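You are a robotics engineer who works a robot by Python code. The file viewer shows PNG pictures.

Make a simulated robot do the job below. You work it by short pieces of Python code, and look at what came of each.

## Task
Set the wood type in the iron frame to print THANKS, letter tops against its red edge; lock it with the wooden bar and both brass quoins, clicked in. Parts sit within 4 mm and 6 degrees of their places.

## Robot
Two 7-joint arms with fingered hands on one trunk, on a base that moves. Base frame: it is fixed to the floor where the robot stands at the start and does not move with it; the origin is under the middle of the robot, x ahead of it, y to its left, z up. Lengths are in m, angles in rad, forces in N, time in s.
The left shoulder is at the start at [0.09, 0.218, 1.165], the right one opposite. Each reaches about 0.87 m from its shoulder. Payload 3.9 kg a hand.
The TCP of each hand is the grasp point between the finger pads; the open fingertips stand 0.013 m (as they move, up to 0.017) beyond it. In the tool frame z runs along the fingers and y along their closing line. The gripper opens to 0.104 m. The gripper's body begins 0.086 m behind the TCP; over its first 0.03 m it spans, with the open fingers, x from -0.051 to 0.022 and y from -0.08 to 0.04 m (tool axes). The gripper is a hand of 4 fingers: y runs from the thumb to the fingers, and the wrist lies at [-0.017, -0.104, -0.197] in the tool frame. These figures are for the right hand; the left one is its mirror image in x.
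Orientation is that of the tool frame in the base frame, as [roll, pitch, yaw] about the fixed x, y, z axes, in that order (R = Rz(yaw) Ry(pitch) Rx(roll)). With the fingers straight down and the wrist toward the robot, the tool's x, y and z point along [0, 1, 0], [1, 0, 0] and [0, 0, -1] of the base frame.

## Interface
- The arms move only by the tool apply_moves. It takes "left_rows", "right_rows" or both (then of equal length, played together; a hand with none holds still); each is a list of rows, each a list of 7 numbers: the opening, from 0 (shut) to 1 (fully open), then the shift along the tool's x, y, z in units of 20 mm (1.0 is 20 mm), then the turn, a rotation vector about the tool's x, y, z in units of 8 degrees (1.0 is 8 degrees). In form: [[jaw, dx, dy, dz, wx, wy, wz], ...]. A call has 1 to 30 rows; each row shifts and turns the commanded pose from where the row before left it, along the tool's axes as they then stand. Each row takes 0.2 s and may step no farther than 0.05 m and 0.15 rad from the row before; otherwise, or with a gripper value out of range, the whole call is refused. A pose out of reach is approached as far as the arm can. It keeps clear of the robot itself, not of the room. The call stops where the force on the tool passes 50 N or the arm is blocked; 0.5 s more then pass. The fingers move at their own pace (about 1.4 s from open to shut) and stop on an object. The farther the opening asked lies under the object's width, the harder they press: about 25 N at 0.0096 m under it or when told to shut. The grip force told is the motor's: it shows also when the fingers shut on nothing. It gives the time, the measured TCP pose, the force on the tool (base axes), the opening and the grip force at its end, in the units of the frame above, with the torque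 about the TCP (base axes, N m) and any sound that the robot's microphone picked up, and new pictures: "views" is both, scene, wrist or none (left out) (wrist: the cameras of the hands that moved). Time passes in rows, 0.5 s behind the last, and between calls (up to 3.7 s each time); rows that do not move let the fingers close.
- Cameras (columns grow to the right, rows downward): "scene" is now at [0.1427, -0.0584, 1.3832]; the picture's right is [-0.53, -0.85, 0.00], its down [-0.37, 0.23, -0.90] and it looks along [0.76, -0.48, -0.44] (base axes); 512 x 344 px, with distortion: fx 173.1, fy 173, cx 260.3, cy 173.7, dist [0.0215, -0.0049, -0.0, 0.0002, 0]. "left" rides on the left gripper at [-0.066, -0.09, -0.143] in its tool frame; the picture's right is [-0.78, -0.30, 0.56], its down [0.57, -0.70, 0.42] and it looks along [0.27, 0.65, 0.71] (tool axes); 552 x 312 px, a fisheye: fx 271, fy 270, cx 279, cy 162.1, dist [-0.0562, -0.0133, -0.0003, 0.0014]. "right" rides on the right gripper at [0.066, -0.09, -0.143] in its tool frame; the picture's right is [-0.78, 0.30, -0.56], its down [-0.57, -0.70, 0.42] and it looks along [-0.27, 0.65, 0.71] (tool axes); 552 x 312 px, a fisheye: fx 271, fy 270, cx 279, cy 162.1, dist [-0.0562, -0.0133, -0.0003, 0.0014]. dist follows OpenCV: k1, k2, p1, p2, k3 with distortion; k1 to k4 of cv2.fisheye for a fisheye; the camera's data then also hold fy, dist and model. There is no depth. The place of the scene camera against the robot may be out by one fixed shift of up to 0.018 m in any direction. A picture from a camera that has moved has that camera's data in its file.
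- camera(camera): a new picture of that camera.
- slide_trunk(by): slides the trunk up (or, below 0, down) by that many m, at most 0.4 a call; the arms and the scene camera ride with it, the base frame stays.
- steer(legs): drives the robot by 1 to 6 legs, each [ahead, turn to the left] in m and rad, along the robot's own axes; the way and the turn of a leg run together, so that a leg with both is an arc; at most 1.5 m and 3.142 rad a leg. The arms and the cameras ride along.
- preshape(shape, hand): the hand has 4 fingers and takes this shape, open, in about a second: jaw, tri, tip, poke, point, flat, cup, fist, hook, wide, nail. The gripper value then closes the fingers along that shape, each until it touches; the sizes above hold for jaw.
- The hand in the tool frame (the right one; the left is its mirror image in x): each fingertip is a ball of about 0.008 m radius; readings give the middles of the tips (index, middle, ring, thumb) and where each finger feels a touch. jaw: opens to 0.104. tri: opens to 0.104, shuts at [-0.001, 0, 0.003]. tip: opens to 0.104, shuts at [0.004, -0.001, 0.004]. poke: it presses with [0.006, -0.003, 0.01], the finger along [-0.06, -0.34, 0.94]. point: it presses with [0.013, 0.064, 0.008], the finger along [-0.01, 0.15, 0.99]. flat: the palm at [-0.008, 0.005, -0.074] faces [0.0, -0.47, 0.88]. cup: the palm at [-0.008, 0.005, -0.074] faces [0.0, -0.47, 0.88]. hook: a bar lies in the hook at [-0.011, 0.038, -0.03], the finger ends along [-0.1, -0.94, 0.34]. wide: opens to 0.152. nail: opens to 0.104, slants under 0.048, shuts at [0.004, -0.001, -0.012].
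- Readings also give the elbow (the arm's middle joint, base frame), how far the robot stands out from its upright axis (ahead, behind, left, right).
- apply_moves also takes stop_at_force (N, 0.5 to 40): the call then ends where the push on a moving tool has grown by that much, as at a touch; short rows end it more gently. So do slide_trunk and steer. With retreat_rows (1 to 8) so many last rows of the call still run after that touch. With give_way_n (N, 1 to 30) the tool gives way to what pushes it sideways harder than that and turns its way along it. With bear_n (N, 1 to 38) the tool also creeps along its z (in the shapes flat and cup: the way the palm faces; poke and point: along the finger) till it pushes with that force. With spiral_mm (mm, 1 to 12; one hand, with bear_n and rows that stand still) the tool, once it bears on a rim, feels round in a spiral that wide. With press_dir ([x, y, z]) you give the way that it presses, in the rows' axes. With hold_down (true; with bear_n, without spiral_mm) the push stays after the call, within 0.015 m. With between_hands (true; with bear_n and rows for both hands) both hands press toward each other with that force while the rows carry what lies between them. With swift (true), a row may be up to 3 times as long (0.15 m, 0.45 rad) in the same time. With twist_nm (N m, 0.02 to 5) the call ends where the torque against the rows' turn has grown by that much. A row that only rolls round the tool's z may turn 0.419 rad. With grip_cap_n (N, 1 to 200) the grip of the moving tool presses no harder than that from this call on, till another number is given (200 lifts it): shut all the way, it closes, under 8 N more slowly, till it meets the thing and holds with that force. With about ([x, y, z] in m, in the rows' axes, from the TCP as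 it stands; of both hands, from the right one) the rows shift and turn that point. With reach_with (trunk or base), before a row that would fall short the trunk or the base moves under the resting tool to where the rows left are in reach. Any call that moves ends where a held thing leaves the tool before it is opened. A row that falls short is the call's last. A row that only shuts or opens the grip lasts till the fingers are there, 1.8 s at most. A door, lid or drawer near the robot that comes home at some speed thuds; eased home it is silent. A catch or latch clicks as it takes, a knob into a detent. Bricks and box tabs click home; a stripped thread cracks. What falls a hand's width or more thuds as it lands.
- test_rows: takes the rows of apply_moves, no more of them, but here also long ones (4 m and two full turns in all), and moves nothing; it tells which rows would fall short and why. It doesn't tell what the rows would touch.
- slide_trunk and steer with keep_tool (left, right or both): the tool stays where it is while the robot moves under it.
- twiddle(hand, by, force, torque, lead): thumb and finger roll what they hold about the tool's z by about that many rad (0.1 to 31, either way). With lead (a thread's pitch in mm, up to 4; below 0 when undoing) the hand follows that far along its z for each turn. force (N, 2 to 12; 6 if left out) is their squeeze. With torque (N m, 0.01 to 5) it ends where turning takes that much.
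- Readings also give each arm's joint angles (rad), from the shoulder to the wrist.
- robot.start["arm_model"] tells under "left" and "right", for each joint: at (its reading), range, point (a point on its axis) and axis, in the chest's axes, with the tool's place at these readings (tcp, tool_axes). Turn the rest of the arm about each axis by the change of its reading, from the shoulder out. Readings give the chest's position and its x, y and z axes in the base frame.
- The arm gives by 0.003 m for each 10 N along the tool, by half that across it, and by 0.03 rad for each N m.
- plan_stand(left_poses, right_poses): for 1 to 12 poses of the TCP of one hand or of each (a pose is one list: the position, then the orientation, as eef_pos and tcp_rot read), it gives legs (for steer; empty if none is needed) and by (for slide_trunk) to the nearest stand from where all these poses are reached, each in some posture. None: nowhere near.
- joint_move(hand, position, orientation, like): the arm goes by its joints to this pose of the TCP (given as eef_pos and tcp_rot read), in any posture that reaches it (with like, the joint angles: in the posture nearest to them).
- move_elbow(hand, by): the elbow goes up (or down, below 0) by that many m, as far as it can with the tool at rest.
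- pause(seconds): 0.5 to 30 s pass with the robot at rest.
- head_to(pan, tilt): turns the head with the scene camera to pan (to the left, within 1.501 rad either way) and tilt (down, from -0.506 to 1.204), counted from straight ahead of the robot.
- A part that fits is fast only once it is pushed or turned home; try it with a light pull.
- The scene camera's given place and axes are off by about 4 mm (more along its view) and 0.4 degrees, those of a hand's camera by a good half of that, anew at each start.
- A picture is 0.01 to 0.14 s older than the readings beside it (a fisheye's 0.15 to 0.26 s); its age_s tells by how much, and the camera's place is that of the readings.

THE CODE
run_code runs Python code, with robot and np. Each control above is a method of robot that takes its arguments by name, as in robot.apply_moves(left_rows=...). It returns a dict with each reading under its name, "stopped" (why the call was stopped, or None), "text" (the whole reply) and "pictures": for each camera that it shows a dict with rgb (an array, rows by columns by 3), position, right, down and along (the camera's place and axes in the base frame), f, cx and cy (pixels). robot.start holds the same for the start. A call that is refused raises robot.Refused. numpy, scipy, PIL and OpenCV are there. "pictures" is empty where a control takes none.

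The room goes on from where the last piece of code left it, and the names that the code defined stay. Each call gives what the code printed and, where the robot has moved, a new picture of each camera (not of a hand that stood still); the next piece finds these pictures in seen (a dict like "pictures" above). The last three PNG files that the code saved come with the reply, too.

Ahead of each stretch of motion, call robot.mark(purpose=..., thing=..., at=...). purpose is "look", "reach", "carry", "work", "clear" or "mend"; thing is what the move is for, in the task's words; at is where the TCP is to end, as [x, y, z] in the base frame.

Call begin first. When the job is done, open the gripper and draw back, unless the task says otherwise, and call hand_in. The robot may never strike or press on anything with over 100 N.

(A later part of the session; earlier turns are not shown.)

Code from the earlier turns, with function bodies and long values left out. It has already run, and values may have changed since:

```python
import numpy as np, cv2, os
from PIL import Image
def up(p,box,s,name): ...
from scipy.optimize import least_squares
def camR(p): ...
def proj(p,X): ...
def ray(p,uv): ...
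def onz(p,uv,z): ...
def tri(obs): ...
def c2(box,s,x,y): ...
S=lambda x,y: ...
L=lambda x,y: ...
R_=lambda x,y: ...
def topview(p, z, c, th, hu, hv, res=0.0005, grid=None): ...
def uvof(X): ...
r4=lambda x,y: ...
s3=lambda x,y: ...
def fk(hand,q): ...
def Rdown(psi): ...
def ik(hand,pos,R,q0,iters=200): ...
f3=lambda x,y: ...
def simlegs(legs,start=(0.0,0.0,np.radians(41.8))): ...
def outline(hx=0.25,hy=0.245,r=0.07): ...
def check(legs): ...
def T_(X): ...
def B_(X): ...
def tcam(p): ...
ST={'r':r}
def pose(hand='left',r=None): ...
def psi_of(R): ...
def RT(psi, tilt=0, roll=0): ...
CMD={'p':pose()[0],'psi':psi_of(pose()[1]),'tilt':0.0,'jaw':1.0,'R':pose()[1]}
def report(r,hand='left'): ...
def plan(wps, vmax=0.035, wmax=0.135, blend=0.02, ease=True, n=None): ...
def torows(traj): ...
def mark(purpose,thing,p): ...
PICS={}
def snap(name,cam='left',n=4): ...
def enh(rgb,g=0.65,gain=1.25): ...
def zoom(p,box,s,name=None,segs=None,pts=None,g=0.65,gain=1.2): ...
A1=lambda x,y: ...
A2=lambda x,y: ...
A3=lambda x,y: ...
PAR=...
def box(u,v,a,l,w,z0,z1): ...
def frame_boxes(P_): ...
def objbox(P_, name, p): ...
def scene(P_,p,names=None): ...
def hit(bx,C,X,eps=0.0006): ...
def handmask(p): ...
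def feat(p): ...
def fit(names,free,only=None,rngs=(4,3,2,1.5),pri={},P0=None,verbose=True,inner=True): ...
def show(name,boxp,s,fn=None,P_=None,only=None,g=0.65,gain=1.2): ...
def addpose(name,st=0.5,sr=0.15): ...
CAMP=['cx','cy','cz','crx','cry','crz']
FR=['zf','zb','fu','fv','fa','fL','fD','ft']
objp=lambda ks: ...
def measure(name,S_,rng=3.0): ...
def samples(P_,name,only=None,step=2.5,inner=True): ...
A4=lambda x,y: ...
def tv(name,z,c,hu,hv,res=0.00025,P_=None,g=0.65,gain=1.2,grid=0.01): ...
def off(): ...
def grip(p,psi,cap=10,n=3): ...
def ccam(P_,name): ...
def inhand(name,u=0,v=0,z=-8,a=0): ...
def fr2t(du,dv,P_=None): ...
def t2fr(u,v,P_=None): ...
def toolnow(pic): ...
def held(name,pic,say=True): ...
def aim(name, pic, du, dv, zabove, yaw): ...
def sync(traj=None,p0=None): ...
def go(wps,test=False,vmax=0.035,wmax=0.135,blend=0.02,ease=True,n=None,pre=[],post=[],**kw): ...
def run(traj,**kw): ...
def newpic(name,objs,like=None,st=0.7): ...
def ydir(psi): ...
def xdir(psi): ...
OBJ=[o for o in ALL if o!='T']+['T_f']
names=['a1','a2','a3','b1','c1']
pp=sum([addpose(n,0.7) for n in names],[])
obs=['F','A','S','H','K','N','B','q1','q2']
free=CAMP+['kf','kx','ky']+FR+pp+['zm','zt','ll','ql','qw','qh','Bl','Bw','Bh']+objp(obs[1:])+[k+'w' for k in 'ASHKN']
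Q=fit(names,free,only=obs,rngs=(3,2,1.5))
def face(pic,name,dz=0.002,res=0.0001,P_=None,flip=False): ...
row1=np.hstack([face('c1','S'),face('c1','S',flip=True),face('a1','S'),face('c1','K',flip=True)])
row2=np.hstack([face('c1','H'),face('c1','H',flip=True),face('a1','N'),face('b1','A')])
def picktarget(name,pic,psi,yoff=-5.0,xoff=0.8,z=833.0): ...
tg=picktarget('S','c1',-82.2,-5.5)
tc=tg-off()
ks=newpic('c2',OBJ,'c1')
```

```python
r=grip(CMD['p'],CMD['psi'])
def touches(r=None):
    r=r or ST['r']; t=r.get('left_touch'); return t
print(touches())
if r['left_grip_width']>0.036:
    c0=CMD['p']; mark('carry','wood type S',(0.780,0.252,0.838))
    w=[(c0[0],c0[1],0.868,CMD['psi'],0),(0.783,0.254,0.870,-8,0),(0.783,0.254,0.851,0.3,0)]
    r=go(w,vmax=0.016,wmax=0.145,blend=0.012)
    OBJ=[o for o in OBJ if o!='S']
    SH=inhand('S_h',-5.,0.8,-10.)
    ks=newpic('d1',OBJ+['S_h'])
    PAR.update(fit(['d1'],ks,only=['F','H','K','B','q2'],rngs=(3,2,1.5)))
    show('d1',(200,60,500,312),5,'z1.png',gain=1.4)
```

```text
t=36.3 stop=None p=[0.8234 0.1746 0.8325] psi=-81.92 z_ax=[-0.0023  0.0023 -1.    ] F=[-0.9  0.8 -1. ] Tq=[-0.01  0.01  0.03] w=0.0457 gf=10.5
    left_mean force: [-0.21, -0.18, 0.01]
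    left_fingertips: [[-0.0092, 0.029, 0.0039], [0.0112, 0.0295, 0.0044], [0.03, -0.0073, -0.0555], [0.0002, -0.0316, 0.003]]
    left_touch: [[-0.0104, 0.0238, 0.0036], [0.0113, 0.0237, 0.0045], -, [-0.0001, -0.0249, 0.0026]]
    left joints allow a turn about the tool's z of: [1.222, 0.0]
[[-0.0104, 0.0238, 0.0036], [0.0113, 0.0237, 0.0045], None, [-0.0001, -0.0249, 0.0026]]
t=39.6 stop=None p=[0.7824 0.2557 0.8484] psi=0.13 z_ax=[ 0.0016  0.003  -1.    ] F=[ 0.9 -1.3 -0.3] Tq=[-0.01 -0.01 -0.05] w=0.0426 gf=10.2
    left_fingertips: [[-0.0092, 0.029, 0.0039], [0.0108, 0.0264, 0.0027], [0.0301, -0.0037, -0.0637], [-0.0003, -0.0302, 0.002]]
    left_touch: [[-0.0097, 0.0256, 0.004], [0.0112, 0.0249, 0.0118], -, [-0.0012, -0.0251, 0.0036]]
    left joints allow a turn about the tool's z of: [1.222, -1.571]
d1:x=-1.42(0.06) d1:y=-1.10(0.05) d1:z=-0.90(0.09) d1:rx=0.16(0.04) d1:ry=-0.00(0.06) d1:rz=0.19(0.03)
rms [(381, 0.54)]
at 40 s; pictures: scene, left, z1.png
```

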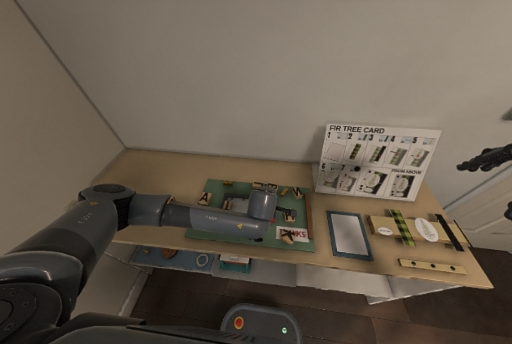

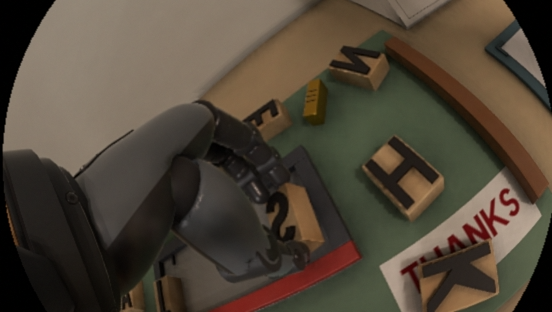

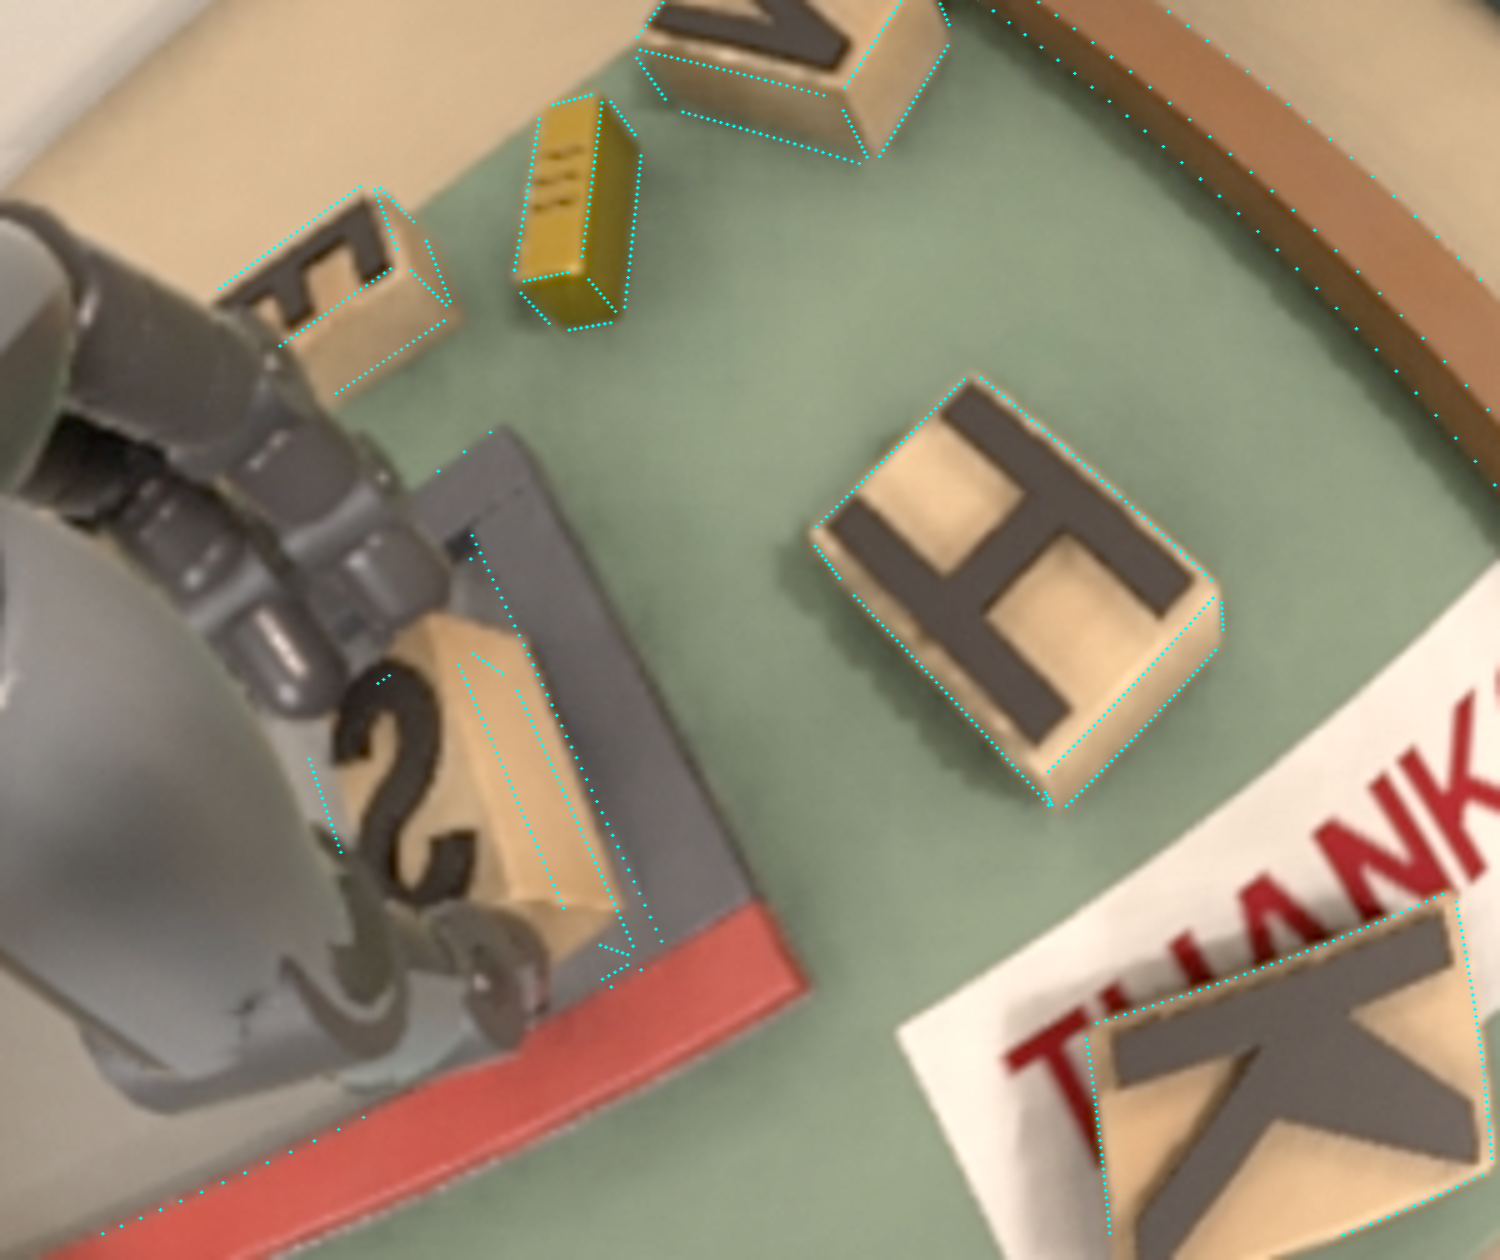

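```python
a=zoom(PICS['d1'],(245,165,340,270),9,gain=1.6)
Image.fromarray(a).save('z1.png')
def ptfit(pic,name,obs,pri):
    ks=[name+k for k in 'uvzarp']; q=ccam(PAR,pic)
    def res(x):
        Q=dict(PAR); Q.update(zip(ks,x)); c,R,h=objbox(Q,name,q)
        X=c+(np.array([o[0] for o in obs])*h)@R.T
        return np.r_[((proj(q,X)-np.array([o[1] for o in obs]))/0.6).ravel(),[(Q[k]-m)/s for k,(m,s) in pri.items()]]
    s=least_squares(res,[PAR[k] for k in ks]); print(dict(zip(ks,s.x.round(1))),s.fun.round(1)); PAR.update(zip(ks,s.x))
D=lambda x,y:c2((200,60),5,x,y)
ptfit('d1','S_h',[((1,-1,1),D(430,614)),((1,-1,-1),D(527,637)),((-1,-1,-1),D(625,905)),((-1,-1,1),D(512,903))],{'S_hu':(0.3,1.0),'S_hv':(0,4),'S_hz':(-11,4)})
show('d1',(245,165,340,270),9,'z2.png',gain=1.6)
```

```text
{'S_hu': np.float64(1.3), 'S_hv': np.float64(-0.5), 'S_hz': np.float64(-14.3), 'S_ha': np.float64(-2.8), 'S_hr': np.float64(-23.7), 'S_hp': np.float64(5.9)} [-1.6 -0.4  0.9  0.1  0.7  1.6  0.1 -0.9  1.  -0.1 -0.8]
at 40 s; pictures: z1.png, z2.png
```

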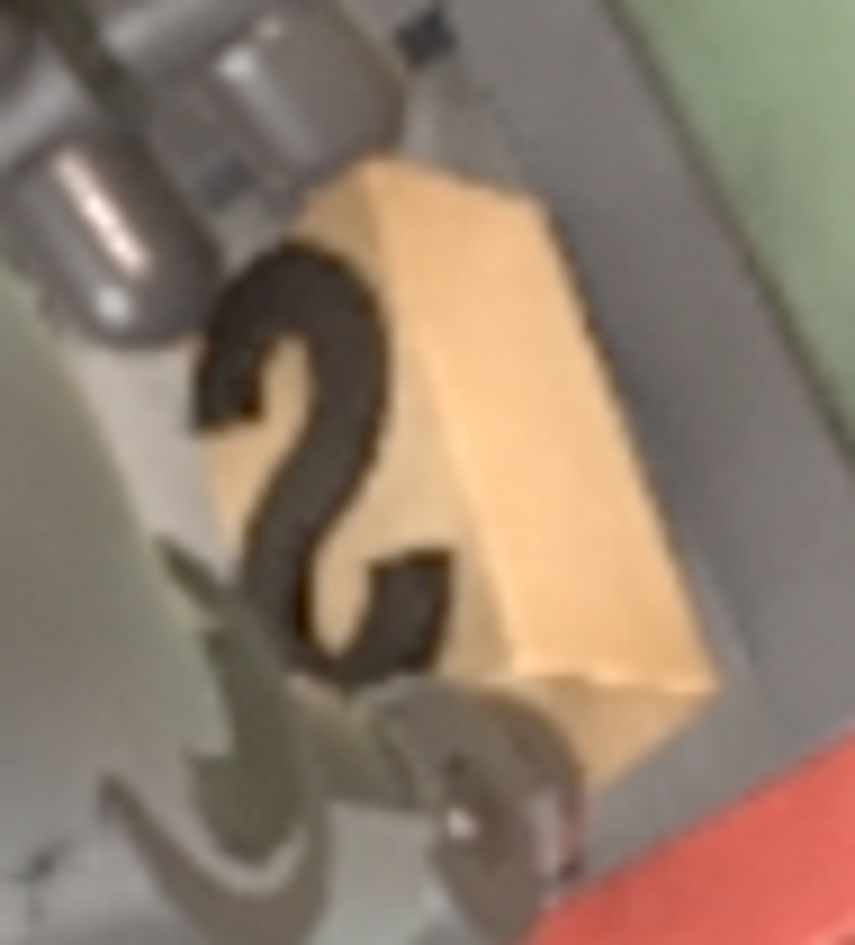

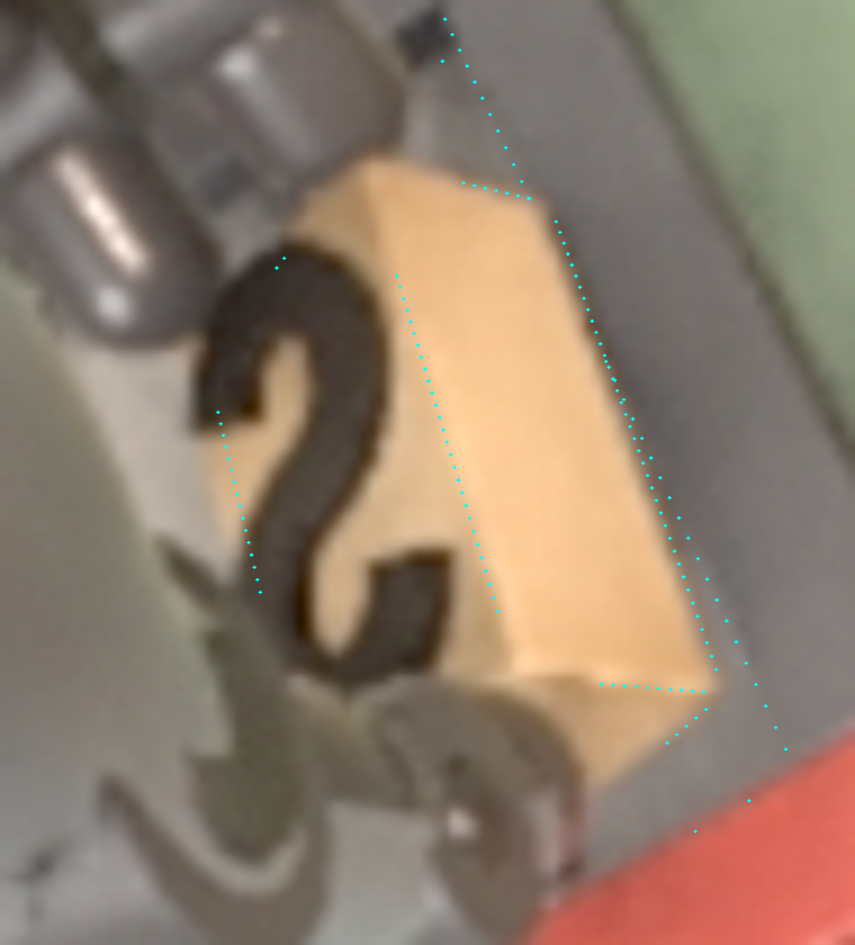

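```python
def ptfit(pic,name,obs,pri,lines=[]):
    ks=[name+k for k in 'uvzarp']; q=ccam(PAR,pic)
    def res(x):
        Q=dict(PAR); Q.update(zip(ks,x)); c,R,h=objbox(Q,name,q)
        X=c+(np.array([o[0] for o in obs])*h)@R.T; e=[]
        for a,b,uv in lines:
            l=proj(q,c+(np.linspace(a,b,40)*h)@R.T); i=min(np.argmin(np.linalg.norm(l-uv,axis=1)),38); t=l[i+1]-l[i]; t/=np.linalg.norm(t)
            e.append(((uv-l[i])@[-t[1],t[0]])/0.4)
        return np.r_[((proj(q,X)-np.array([o[1] for o in obs]))/0.6).ravel(),e,[(Q[k]-m)/s for k,(m,s) in pri.items()]]
    s=least_squares(res,[PAR[k] for k in ks]); print({k:round(float(v),1) for k,v in zip(ks,s.x)},s.fun.round(1)); PAR.update(zip(ks,s.x))
E9=lambda x,y:c2((245,165),9,x,y)
ptfit('d1','S_h',[((1,-1,1),E9(372,155)),((1,-1,-1),E9(543,203)),((-1,-1,-1),E9(722,690)),((-1,-1,1),E9(515,672))],{'S_hu':(0.3,1.0),'S_hv':(0,4),'S_hz':(-12,3)},
  lines=[((-1,1,1),(1,1,1),E9(200,450)),((-1,1,1),(1,1,1),E9(225,535)),((1,-1,1),(1,1,1),E9(310,205)),((-1,-1,-1),(-1,1,-1),E9(600,782))])
def corners(name,pic):
    c,R,h=objbox(PAR,name,{'tool':toolnow(pic)})
    for s in ((-1,1,-1),(1,1,-1),(-1,-1,-1),(1,-1,-1)):
        X=(c+R@(np.array(s)*h))*1e3; print(s,t2fr(X[0],X[1]).round(1),round(X[2]-PAR['zb'],1))
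corners('S_h','d1')
show('d1',(245,165,340,270),9,'z2.png',gain=1.6)
```

```text
{'S_hu': 1.0, 'S_hv': -0.5, 'S_hz': -11.7, 'S_ha': -2.7, 'S_hr': -18.5, 'S_hp': 6.2} [-1.7 -1.4 -0.4  0.6 -1.3  1.4  1.  -0.9 -1.4  0.2  0.   0.9  0.7 -0.1  0.1]
(-1, 1, -1) [  6.2 -73.7] 6.7
(1, 1, -1) [ 55.2 -75.9] 1.4
(-1, -1, -1) [  5.9 -99.4] 15.1
(1, -1, -1) [  55.  -101.7] 9.8
at 40 s; pictures: z2.png
```

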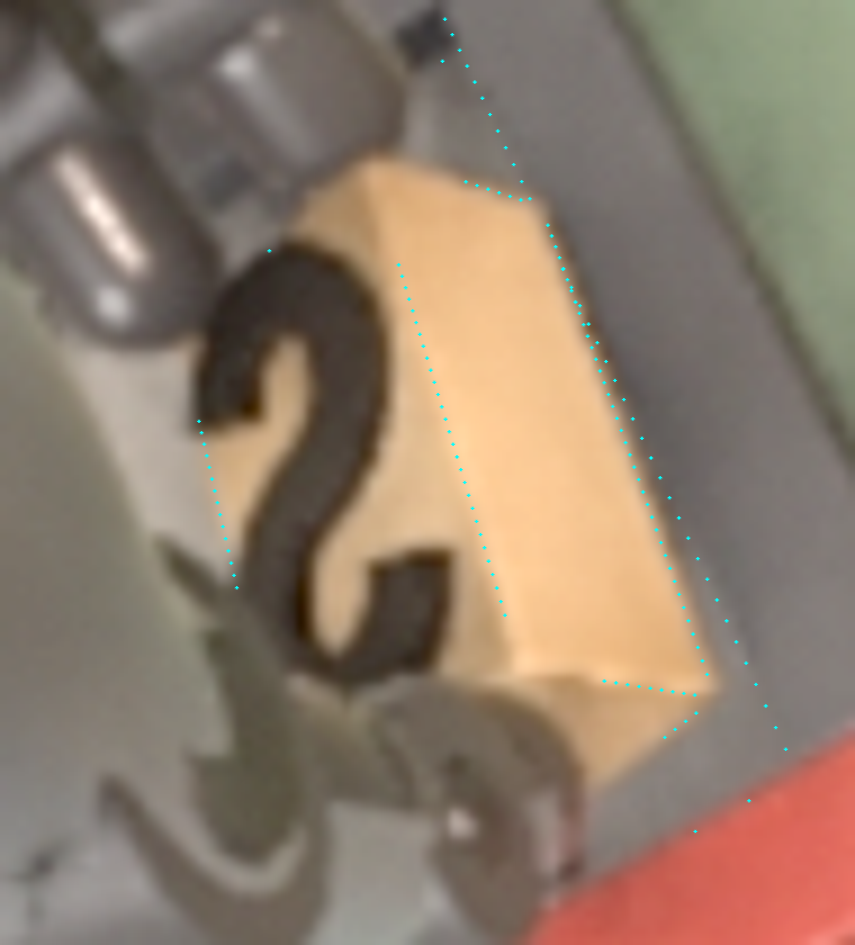

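```python
c0=CMD['p'].copy(); t1=c0+[-0.003,0.0048,0.0]; t2=t1+[0,0,-0.003]; ps_=2.3
mark('carry','wood type S',t2)
r=run([[*(c0+t1)/2,1.3,0,0],[*t1,ps_,0,0],[*(t1+t2)/2,ps_,0,0],[*t2,ps_,0,0]],stop_at_force=2.0)
corners('S_h','d1')
r=run([[*CMD['p'],CMD['psi'],0.58,0]])
u_,v_=fr2t(27.5,-83.5); PAR.update(S_fu=u_,S_fv=v_,S_fa=0.)
OBJ=OBJ+['S_f']
ks=newpic('d2',OBJ,'d1')
PAR.update(fit(['d2'],ks,only=['F','H','K','q2'],rngs=(3,2,1.5)))
show('d2',(220,130,400,312),6,'z1.png',gain=1.5)
```

```text
t=41.1 stop=stopped in row 4 (left hand): the force on the tool changed by as much as was asked; the commanded pose now lies on the row's line, as far along as the tool got p=[0.7809 0.2589 0.8494] psi=2.42 z_ax=[ 0.0015  0.0011 -1.    ] F=[-0.6 -0.3  0.2] Tq=[ 0.02 -0.02 -0.04] w=0.0426 gf=9.7
    left_fingertips: [[-0.0086, 0.0305, 0.0039], [0.0108, 0.0264, 0.0027], [0.0301, -0.0037, -0.0637], [-0.0003, -0.0302, 0.002]]
    left_touch: [[-0.0106, 0.0237, 0.0048], [0.0108, 0.0243, 0.0111], -, [0.0, -0.0254, 0.0029]]
    left joints allow a turn about the tool's z of: [1.571, -1.396]
    stopped in row 4 (left hand): the force on the tool changed by as much as was asked; the commanded pose now lies on the row's line, as far along as the tool got
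(-1, 1, -1) [  4.3 -71.4] 7.6
(1, 1, -1) [ 53.5 -71.7] 2.4
(-1, -1, -1) [  5.1 -97.2] 16.1
(1, -1, -1) [ 54.2 -97.5] 10.8
t=42.6 stop=None p=[0.7809 0.2596 0.8494] psi=2.42 z_ax=[ 0.0005  0.001  -1.    ] F=[-1.5  0.6 -0.6] Tq=[ 0.    0.   -0.02] w=0.0591 gf=0.0
    left_mean force: [0.07, 0.35, 0.35]
    left_fingertips: [[-0.0095, 0.0365, 0.0046], [0.0104, 0.036, 0.0027], [0.0302, -0.0074, -0.0537], [-0.0008, -0.0389, 0.0029]]
    left joints allow a turn about the tool's z of: [1.571, -1.396]
d2:x=-1.27(0.07) d2:y=-1.53(0.05) d2:z=-0.82(0.11) d2:rx=0.05(0.05) d2:ry=0.00(0.07) d2:rz=0.03(0.03)
rms [(242, 0.63)]
at 43 s; pictures: scene, left, z1.png
```

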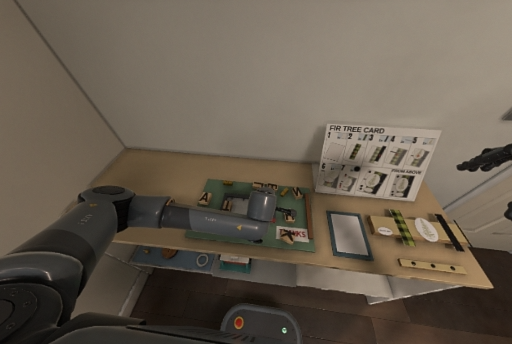

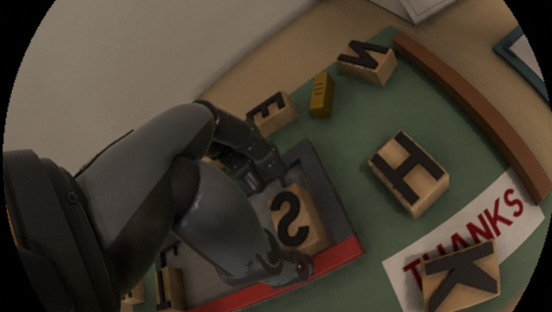

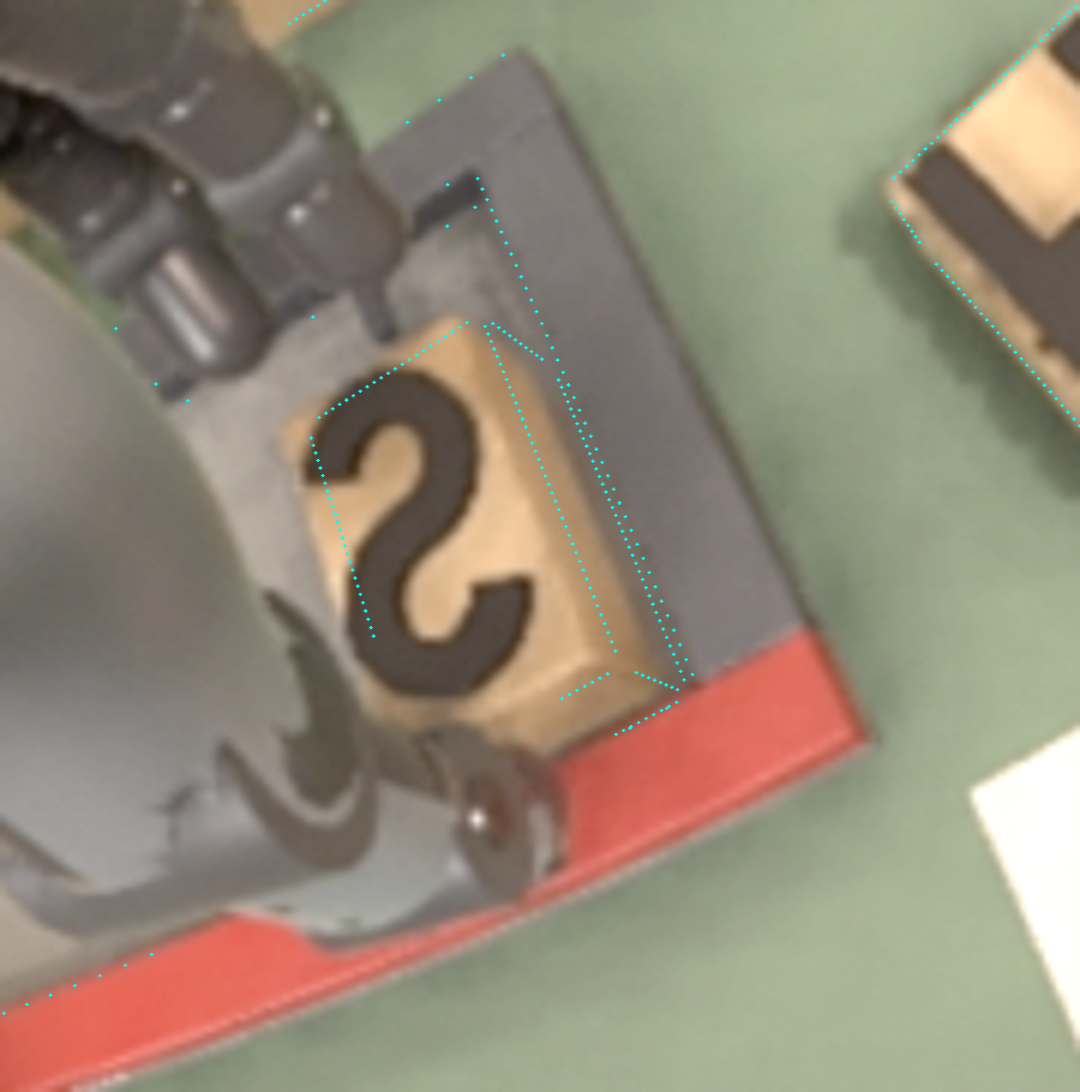

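```python
u_,v_=fr2t(29.5,-81); PAR.update(S_fu=u_,S_fv=v_,S_fa=0.)
PICS['d1']['objs']=[o for o in OBJ if o!='S_f']+['S_h']
PAR.update(Eu=902.,Ev=248.,Ea=-95.,Ew=28.,Lu=903.5,Lv=311.,La=-96.,Lw=26.)
PICS['c2']['objs']=list(PICS['c1']['objs'])
names=['a1','a2','b1','c1','c2','d2']
pp=sum([addpose(n,0.8,0.2) for n in names],[])
obs=['F','A','S','H','K','N','B','q1','q2','S_f']
free=CAMP+['kf','kx','ky']+FR+pp+['zm','zt','ll','ql','qw','qh','Bl','Bw','Bh']+objp(obs[1:])+[k+'w' for k in 'ASHKN']
Q=fit(names,free,only=obs,rngs=(3,2,1.5))
print(t2fr(Q['S_fu'],Q['S_fv'],Q))
show('d2',(130,15,552,312),4,'z1.png',Q,gain=1.4)
```

```text
cx=0.36(0.44) cy=-1.22(0.44) cz=-1.03(0.67) crx=-0.17(0.12) cry=0.33(0.12) crz=0.12(0.11) kf=-0.07(0.14) kx=0.22(0.40) ky=0.47(0.38) zf=826.54(0.72) zb=819.07(0.73) fu=749.78(0.38) fv=339.22(0.36) fa=0.32(0.12) fL=200.57(0.51) fD=81.83(0.24) ft=13.91(0.07) a1:x=0.42(0.48) a1:y=0.50(0.47) a1:z=-1.50(0.45) a1:rx=0.18(0.11) a1:ry=0.16(0.12) a1:rz=-0.05(0.09) a2:x=-0.19(0.59) a2:y=0.40(0.57) a2:z=0.40(0.47) a2:rx=0.08(0.12) a2:ry=-0.01(0.12) a2:rz=-0.03(0.11) b1:x=0.06(0.68) b1:y=-0.52(0.57) b1:z=0.23(0.37) b1:rx=0.03(0.11) b1:ry=0.08(0.16) b1:rz=0.32(0.09) c1:x=0.25(0.49) c1:y=0.22(0.51) c1:z=0.42(0.39) c1:rx=0.02(0.13) c1:ry=0.19(0.11) c1:rz=-0.39(0.09) c2:x=0.65(0.48) c2:y=-0.12(0.51) c2:z=1.03(0.38) c2:rx=0.01(0.12) c2:ry=0.08(0.11) c2:rz=0.08(0.09) d2:x=-1.18(0.42) d2:y=-0.51(0.51) d2:z=-0.59(0.36) d2:rx=0.01(0.10) d2:ry=0.12(0.12) d2:rz=0.07(0.09) zm=814.32(0.74) zt=833.38(0.72) ll=49.29(0.16) ql=42.34(0.25) qw=13.28(0.16) qh=16.96(0.17) Bl=195.01(0.78) Bw=15.02(0.15) Bh=15.04(0.19) Au=808.96(0.59) Av=528.85(0.61) Aa=-2.56(0.21) Su=824.78(0.53) Sv=182.56(0.53) Sa=-82.18(0.20) Hu=767.87(0.49) Hv=172.88(0.54) Ha=10.21(0.18) Ku=686.08(0.52) Kv=176.48(0.56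) Ka=-107.75(0.18) Nu=883.17(0.68) Nv=141.77(0.68) Na=25.15(0.40) Bu=787.78(0.66) Bv=95.77(0.75) Ba=1.16(0.15) q1u=902.45(0.71) q1v=454.26(0.56) q1a=-90.45(0.77) q2u=881.24(0.62) q2v=194.18(0.55) q2a=-32.70(0.36) S_fu=779.65(0.43) S_fv=259.54(0.41) S_fa=0.90(0.36) Aw=37.55(0.18) Sw=27.60(0.17) Hw=33.22(0.19) Kw=35.82(0.14) Nw=33.72(0.34)
rms [(481, 0.41), (375, 0.25), (203, 0.42), (395, 0.38), (399, 0.37), (505, 0.43)]
[ 29.4179 -79.8494]
at 43 s; pictures: z1.png
```

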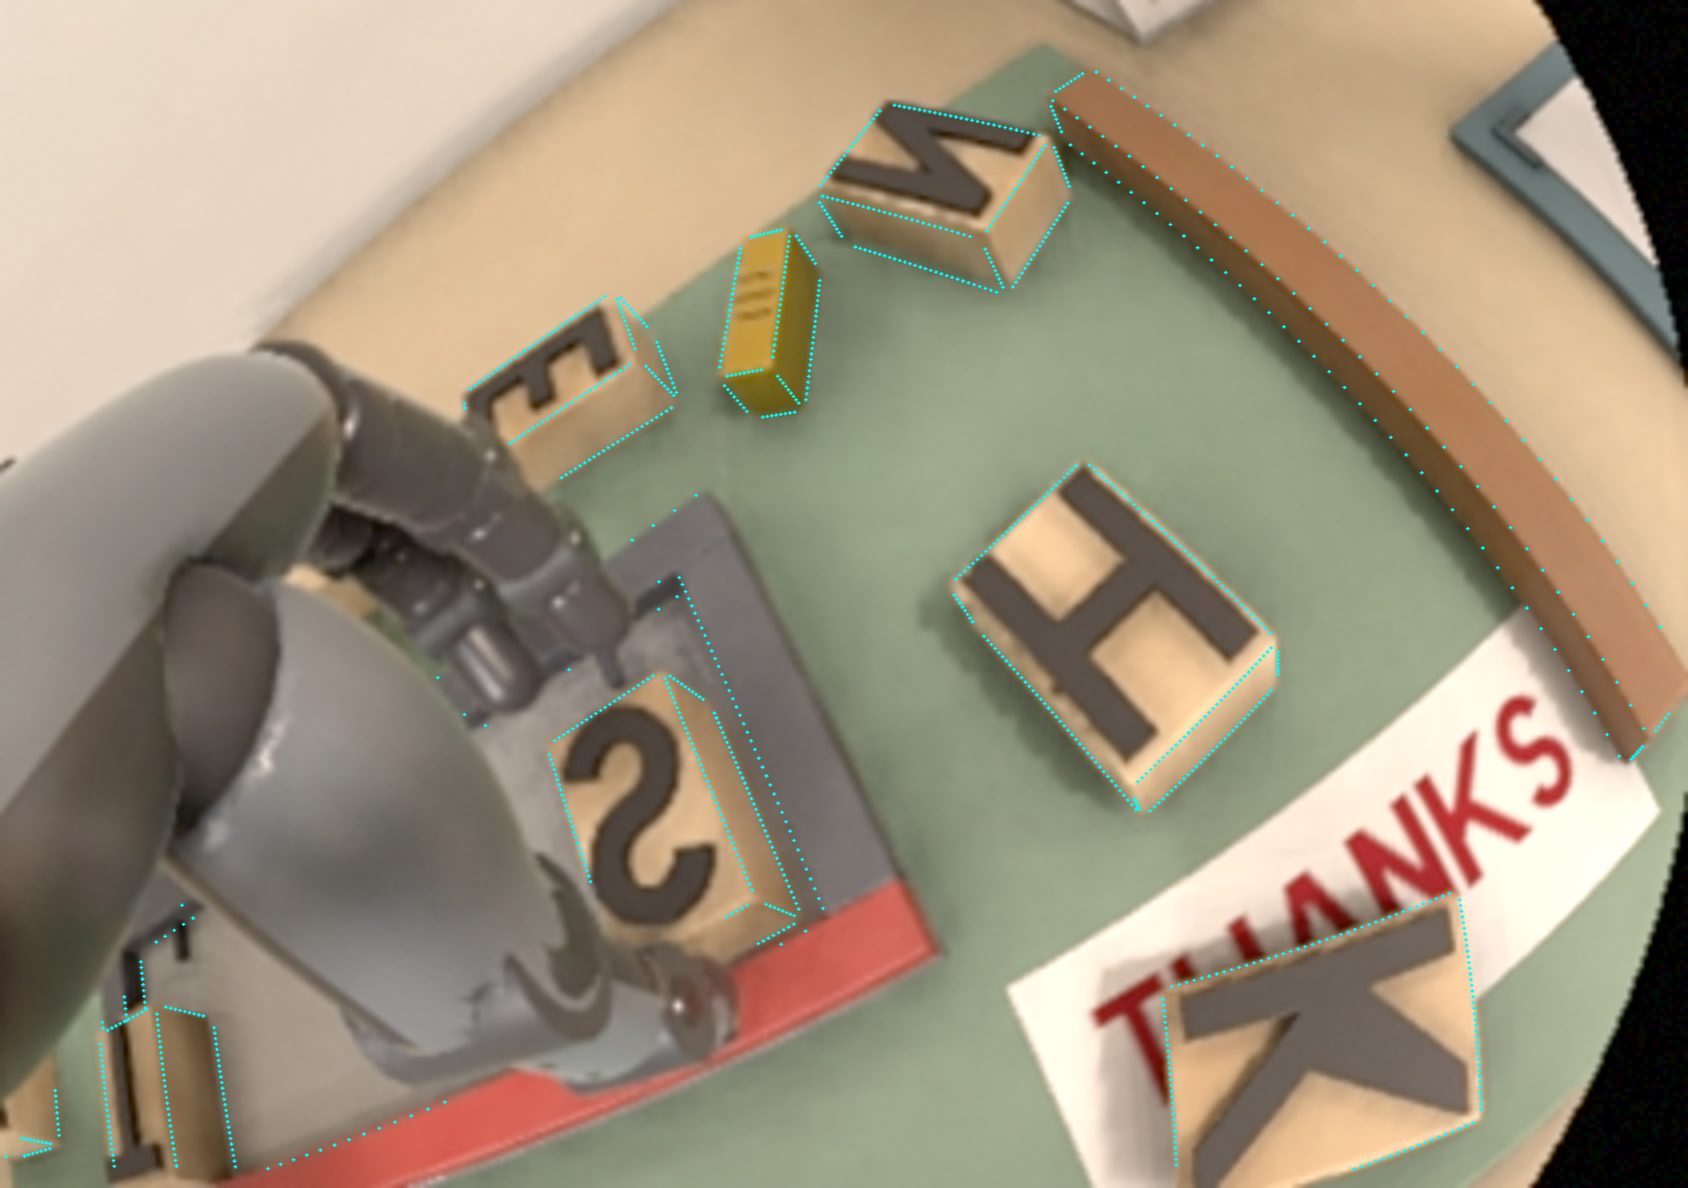

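```python
PAR.update(Q); print(CMD['p'],off())
c0=CMD['p'].copy(); t1=c0+[0,0,-0.0100]
mark('mend','wood type S',(0.776,0.253,0.839))
r=go([(*t1,0.6,0.58)],n=4,ease=False,stop_at_force=2.5)
r=grip(CMD['p'],CMD['psi'],cap=8)
ks=newpic('d3',OBJ,'d2')
PAR.update(fit(['d3'],ks,only=['F','H','K','q2'],rngs=(3,2,1.5)))
PAR.update(fit(['d3'],objp(['S_f']),only=['S_f'],rngs=(4,3,2,1.5))); print(t2fr(PAR['S_fu'],PAR['S_fv']))
show('d3',(220,130,400,312),6,'z1.png',gain=1.5)
```

```text
[0.78   0.2588 0.8494] [0.0009 0.0008 0.    ]
t=43.8 stop=None p=[0.7798 0.2605 0.8396] psi=0.59 z_ax=[-0.0006  0.005  -1.    ] F=[-0.1 -0.8  0.2] Tq=[-0.   -0.01 -0.02] w=0.0594 gf=0.0
    left_fingertips: [[-0.0095, 0.0365, 0.0046], [0.0104, 0.036, 0.0027], [0.0302, -0.0074, -0.0537], [-0.0008, -0.0389, 0.0029]]
    left joints allow a turn about the tool's z of: [1.571, -1.047]
t=45.3 stop=None p=[0.78   0.2606 0.8401] psi=0.59 z_ax=[ 0.0006  0.003  -1.    ] F=[0.  0.4 0.3] Tq=[ 0.01  0.01 -0.01] w=0.0439 gf=8.2
    left_mean force: [-0.18, -0.19, -0.02]
    left_fingertips: [[-0.0097, 0.0298, 0.0031], [0.0104, 0.0297, 0.0044], [0.0302, -0.0073, -0.0599], [0.0001, -0.032, 0.0035]]
    left_touch: [[-0.0102, 0.0254, 0.0045], [0.0105, 0.0245, 0.005], -, [0.0004, -0.0249, 0.003]]
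    left joints allow a turn about the tool's z of: [1.571, -1.047]
d3:x=-1.37(0.06) d3:y=-0.28(0.04) d3:z=-0.57(0.11) d3:rx=-0.06(0.06) d3:ry=0.06(0.07) d3:rz=0.05(0.03)
rms [(246, 0.5)]
S_fu=780.09(0.15) S_fv=259.61(0.08) S_fa=0.84(0.34)
rms [(56, 0.46)]
[ 29.8576 -79.7854]
at 45 s; pictures: scene, left, z1.png
```

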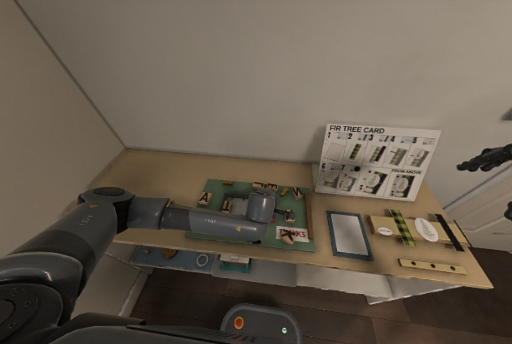

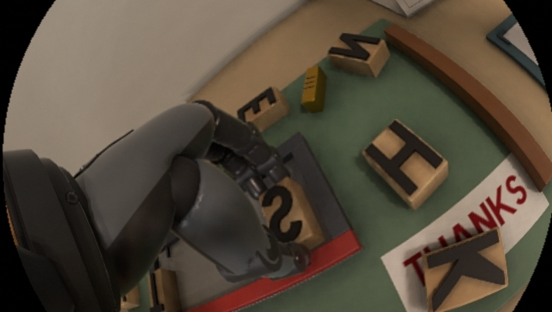

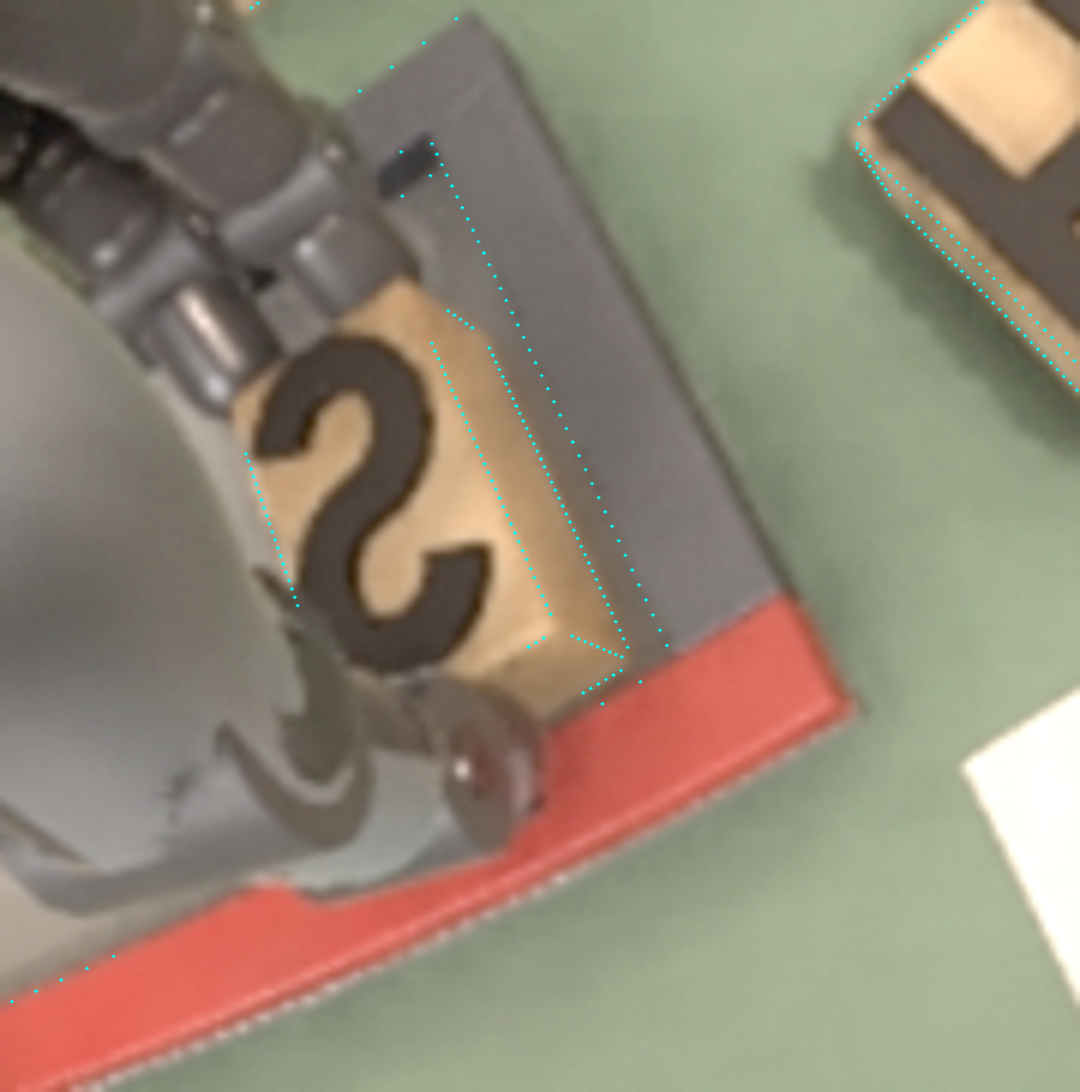

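```python
m0=pose()[0]; c0=CMD['p'].copy(); t1=c0+[-0.0055,-0.0070,-0.0002]
r=go([(*t1,0.3,0)],n=5,ease=False,stop_at_force=4); print(pose()[0]-m0)
def look(name,like,objs,fitobj=None,ref=('F','H','K','q2'),box=(220,130,400,312),rngs=(4,3,2,1.5),fn='z1.png',s=6):
    ks=newpic(name,objs,like)
    PAR.update(fit([name],ks,only=[o for o in ref if o in objs],rngs=(3,2,1.5)))
    if fitobj:
        PAR.update(fit([name],objp(fitobj),only=fitobj,rngs=rngs))
        for o in fitobj: print(o,t2fr(PAR[o+'u'],PAR[o+'v']).round(2),round(PAR[o+'a']-PAR['fa'],1))
    show(name,box,s,fn,gain=1.5)
d=(pose()[0]-m0)*1e3; PAR['S_fu']+=d[0]; PAR['S_fv']+=d[1]
look('d4','d3',OBJ,['S_f'])
```

```text
t=46.6 stop=None p=[0.7747 0.2532 0.8395] psi=0.70 z_ax=[ 0.0015  0.005  -1.    ] F=[2.  1.1 1.2] Tq=[-0.01 -0.05  0.01] w=0.044 gf=7.8
    left_fingertips: [[-0.0098, 0.0304, 0.0038], [0.0106, 0.0304, 0.0039], [0.0303, -0.005, -0.0638], [0.0003, -0.031, 0.0032]]
    left_touch: [[-0.0097, 0.0244, 0.0036], [0.0116, 0.0261, 0.0042], -, [-0.0002, -0.0246, 0.0025]]
    left joints allow a turn about the tool's z of: [1.571, -1.571]
[-0.0053 -0.0074 -0.0006]
d4:x=-1.98(0.06) d4:y=0.39(0.05) d4:z=-0.90(0.15) d4:rx=-0.05(0.09) d4:ry=0.11(0.07) d4:rz=0.01(0.03)
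rms [(217, 0.5)]
S_fu=772.70(0.42) S_fv=254.22(0.11) S_fa=-4.89(0.44)
rms [(18, 0.6)]
S_f [ 22.44 -85.14] -5.2
at 47 s; pictures: scene, left, z1.png
```

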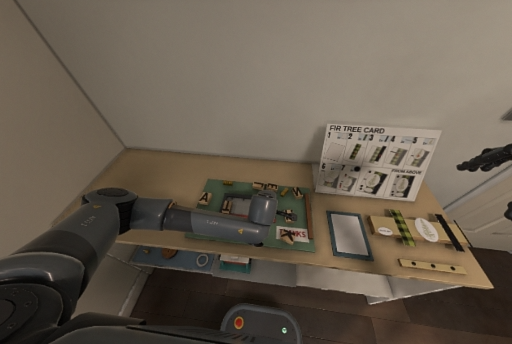

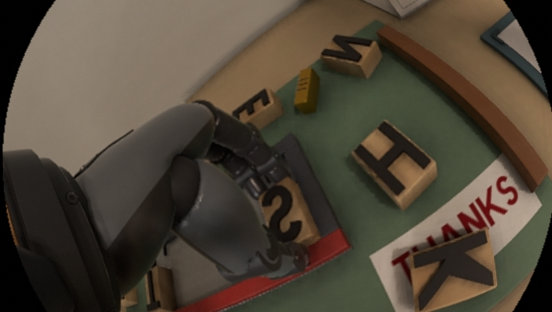

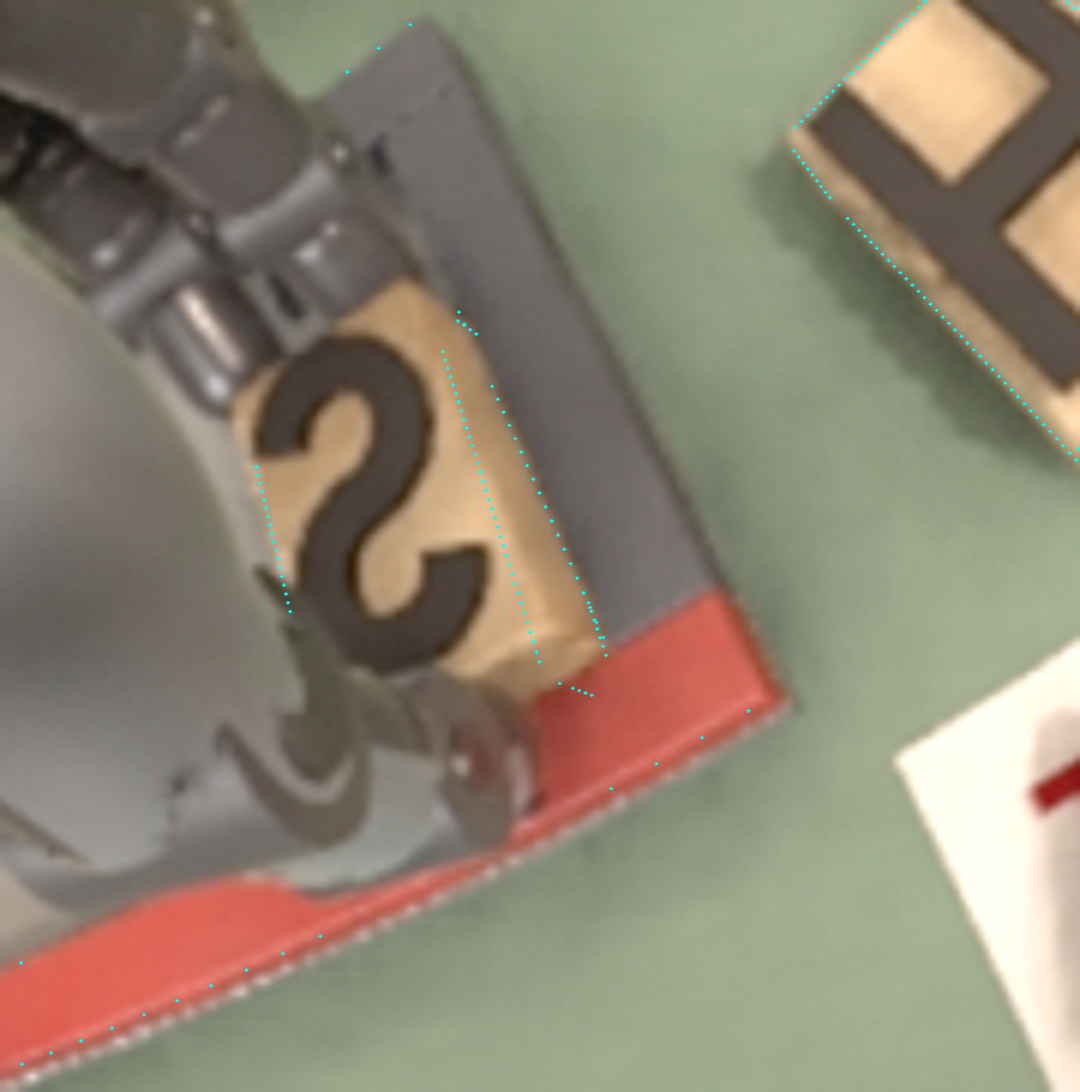

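```python
u_,v_=fr2t(24.8,-86.4); PAR.update(S_fu=u_,S_fv=v_,S_fa=0.4)
c0=CMD['p'].copy(); mark('clear','wood type S',c0+[0,0,0.03])
r=run([[*(c0+[0.0004,0,0.0003]),CMD['psi'],0.62,0]])
ks=newpic('d5',OBJ,'d4')
Kt=np.array([0.686,0.1762,0.858])
mark('reach','wood type K',(0.686,0.176,0.831))
c0=CMD['p'].copy()
w=[(c0[0],c0[1],0.870,CMD['psi'],0.62),(Kt[0],Kt[1],0.874,-103,0.62),(*Kt,-107.7,0.62)]
r=go(w,vmax=0.02,wmax=0.145,blend=0.012)
ks=newpic('e1',OBJ); print(off())
show('e1',(0,0,552,312),3,'z1.png'); show('d5',(220,130,400,312),5,'z2.png',gain=1.5)
```

```text
t=48.0 stop=None p=[0.7744 0.2514 0.8397] psi=0.59 z_ax=[ 0.0006  0.003  -1.    ] F=[-0.2 -0.6  0. ] Tq=[ 0.01 -0.    0.02] w=0.0668 gf=0.3
    left_fingertips: [[-0.0111, 0.0407, 0.0055], [0.0109, 0.0403, 0.004], [0.0298, -0.0067, -0.0545], [-0.0011, -0.0408, 0.0034]]
    left joints allow a turn about the tool's z of: [1.571, -1.571]
t=52.0 stop=None p=[0.6866 0.1786 0.8574] psi=-107.36 z_ax=[-0.0018  0.0043 -1.    ] F=[-0.6  0.3  0.2] Tq=[ 0.    0.   -0.04] w=0.0669 gf=0.0
    left_fingertips: [[-0.0099, 0.0414, 0.0052], [0.0109, 0.0403, 0.004], [0.0302, -0.0073, -0.0531], [-0.0011, -0.0408, 0.0034]]
    left joints allow a turn about the tool's z of: [2.967, 0.0]
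[ 0.0006  0.0024 -0.0006]
at 52 s; pictures: scene, left, z1.png, z2.png
```

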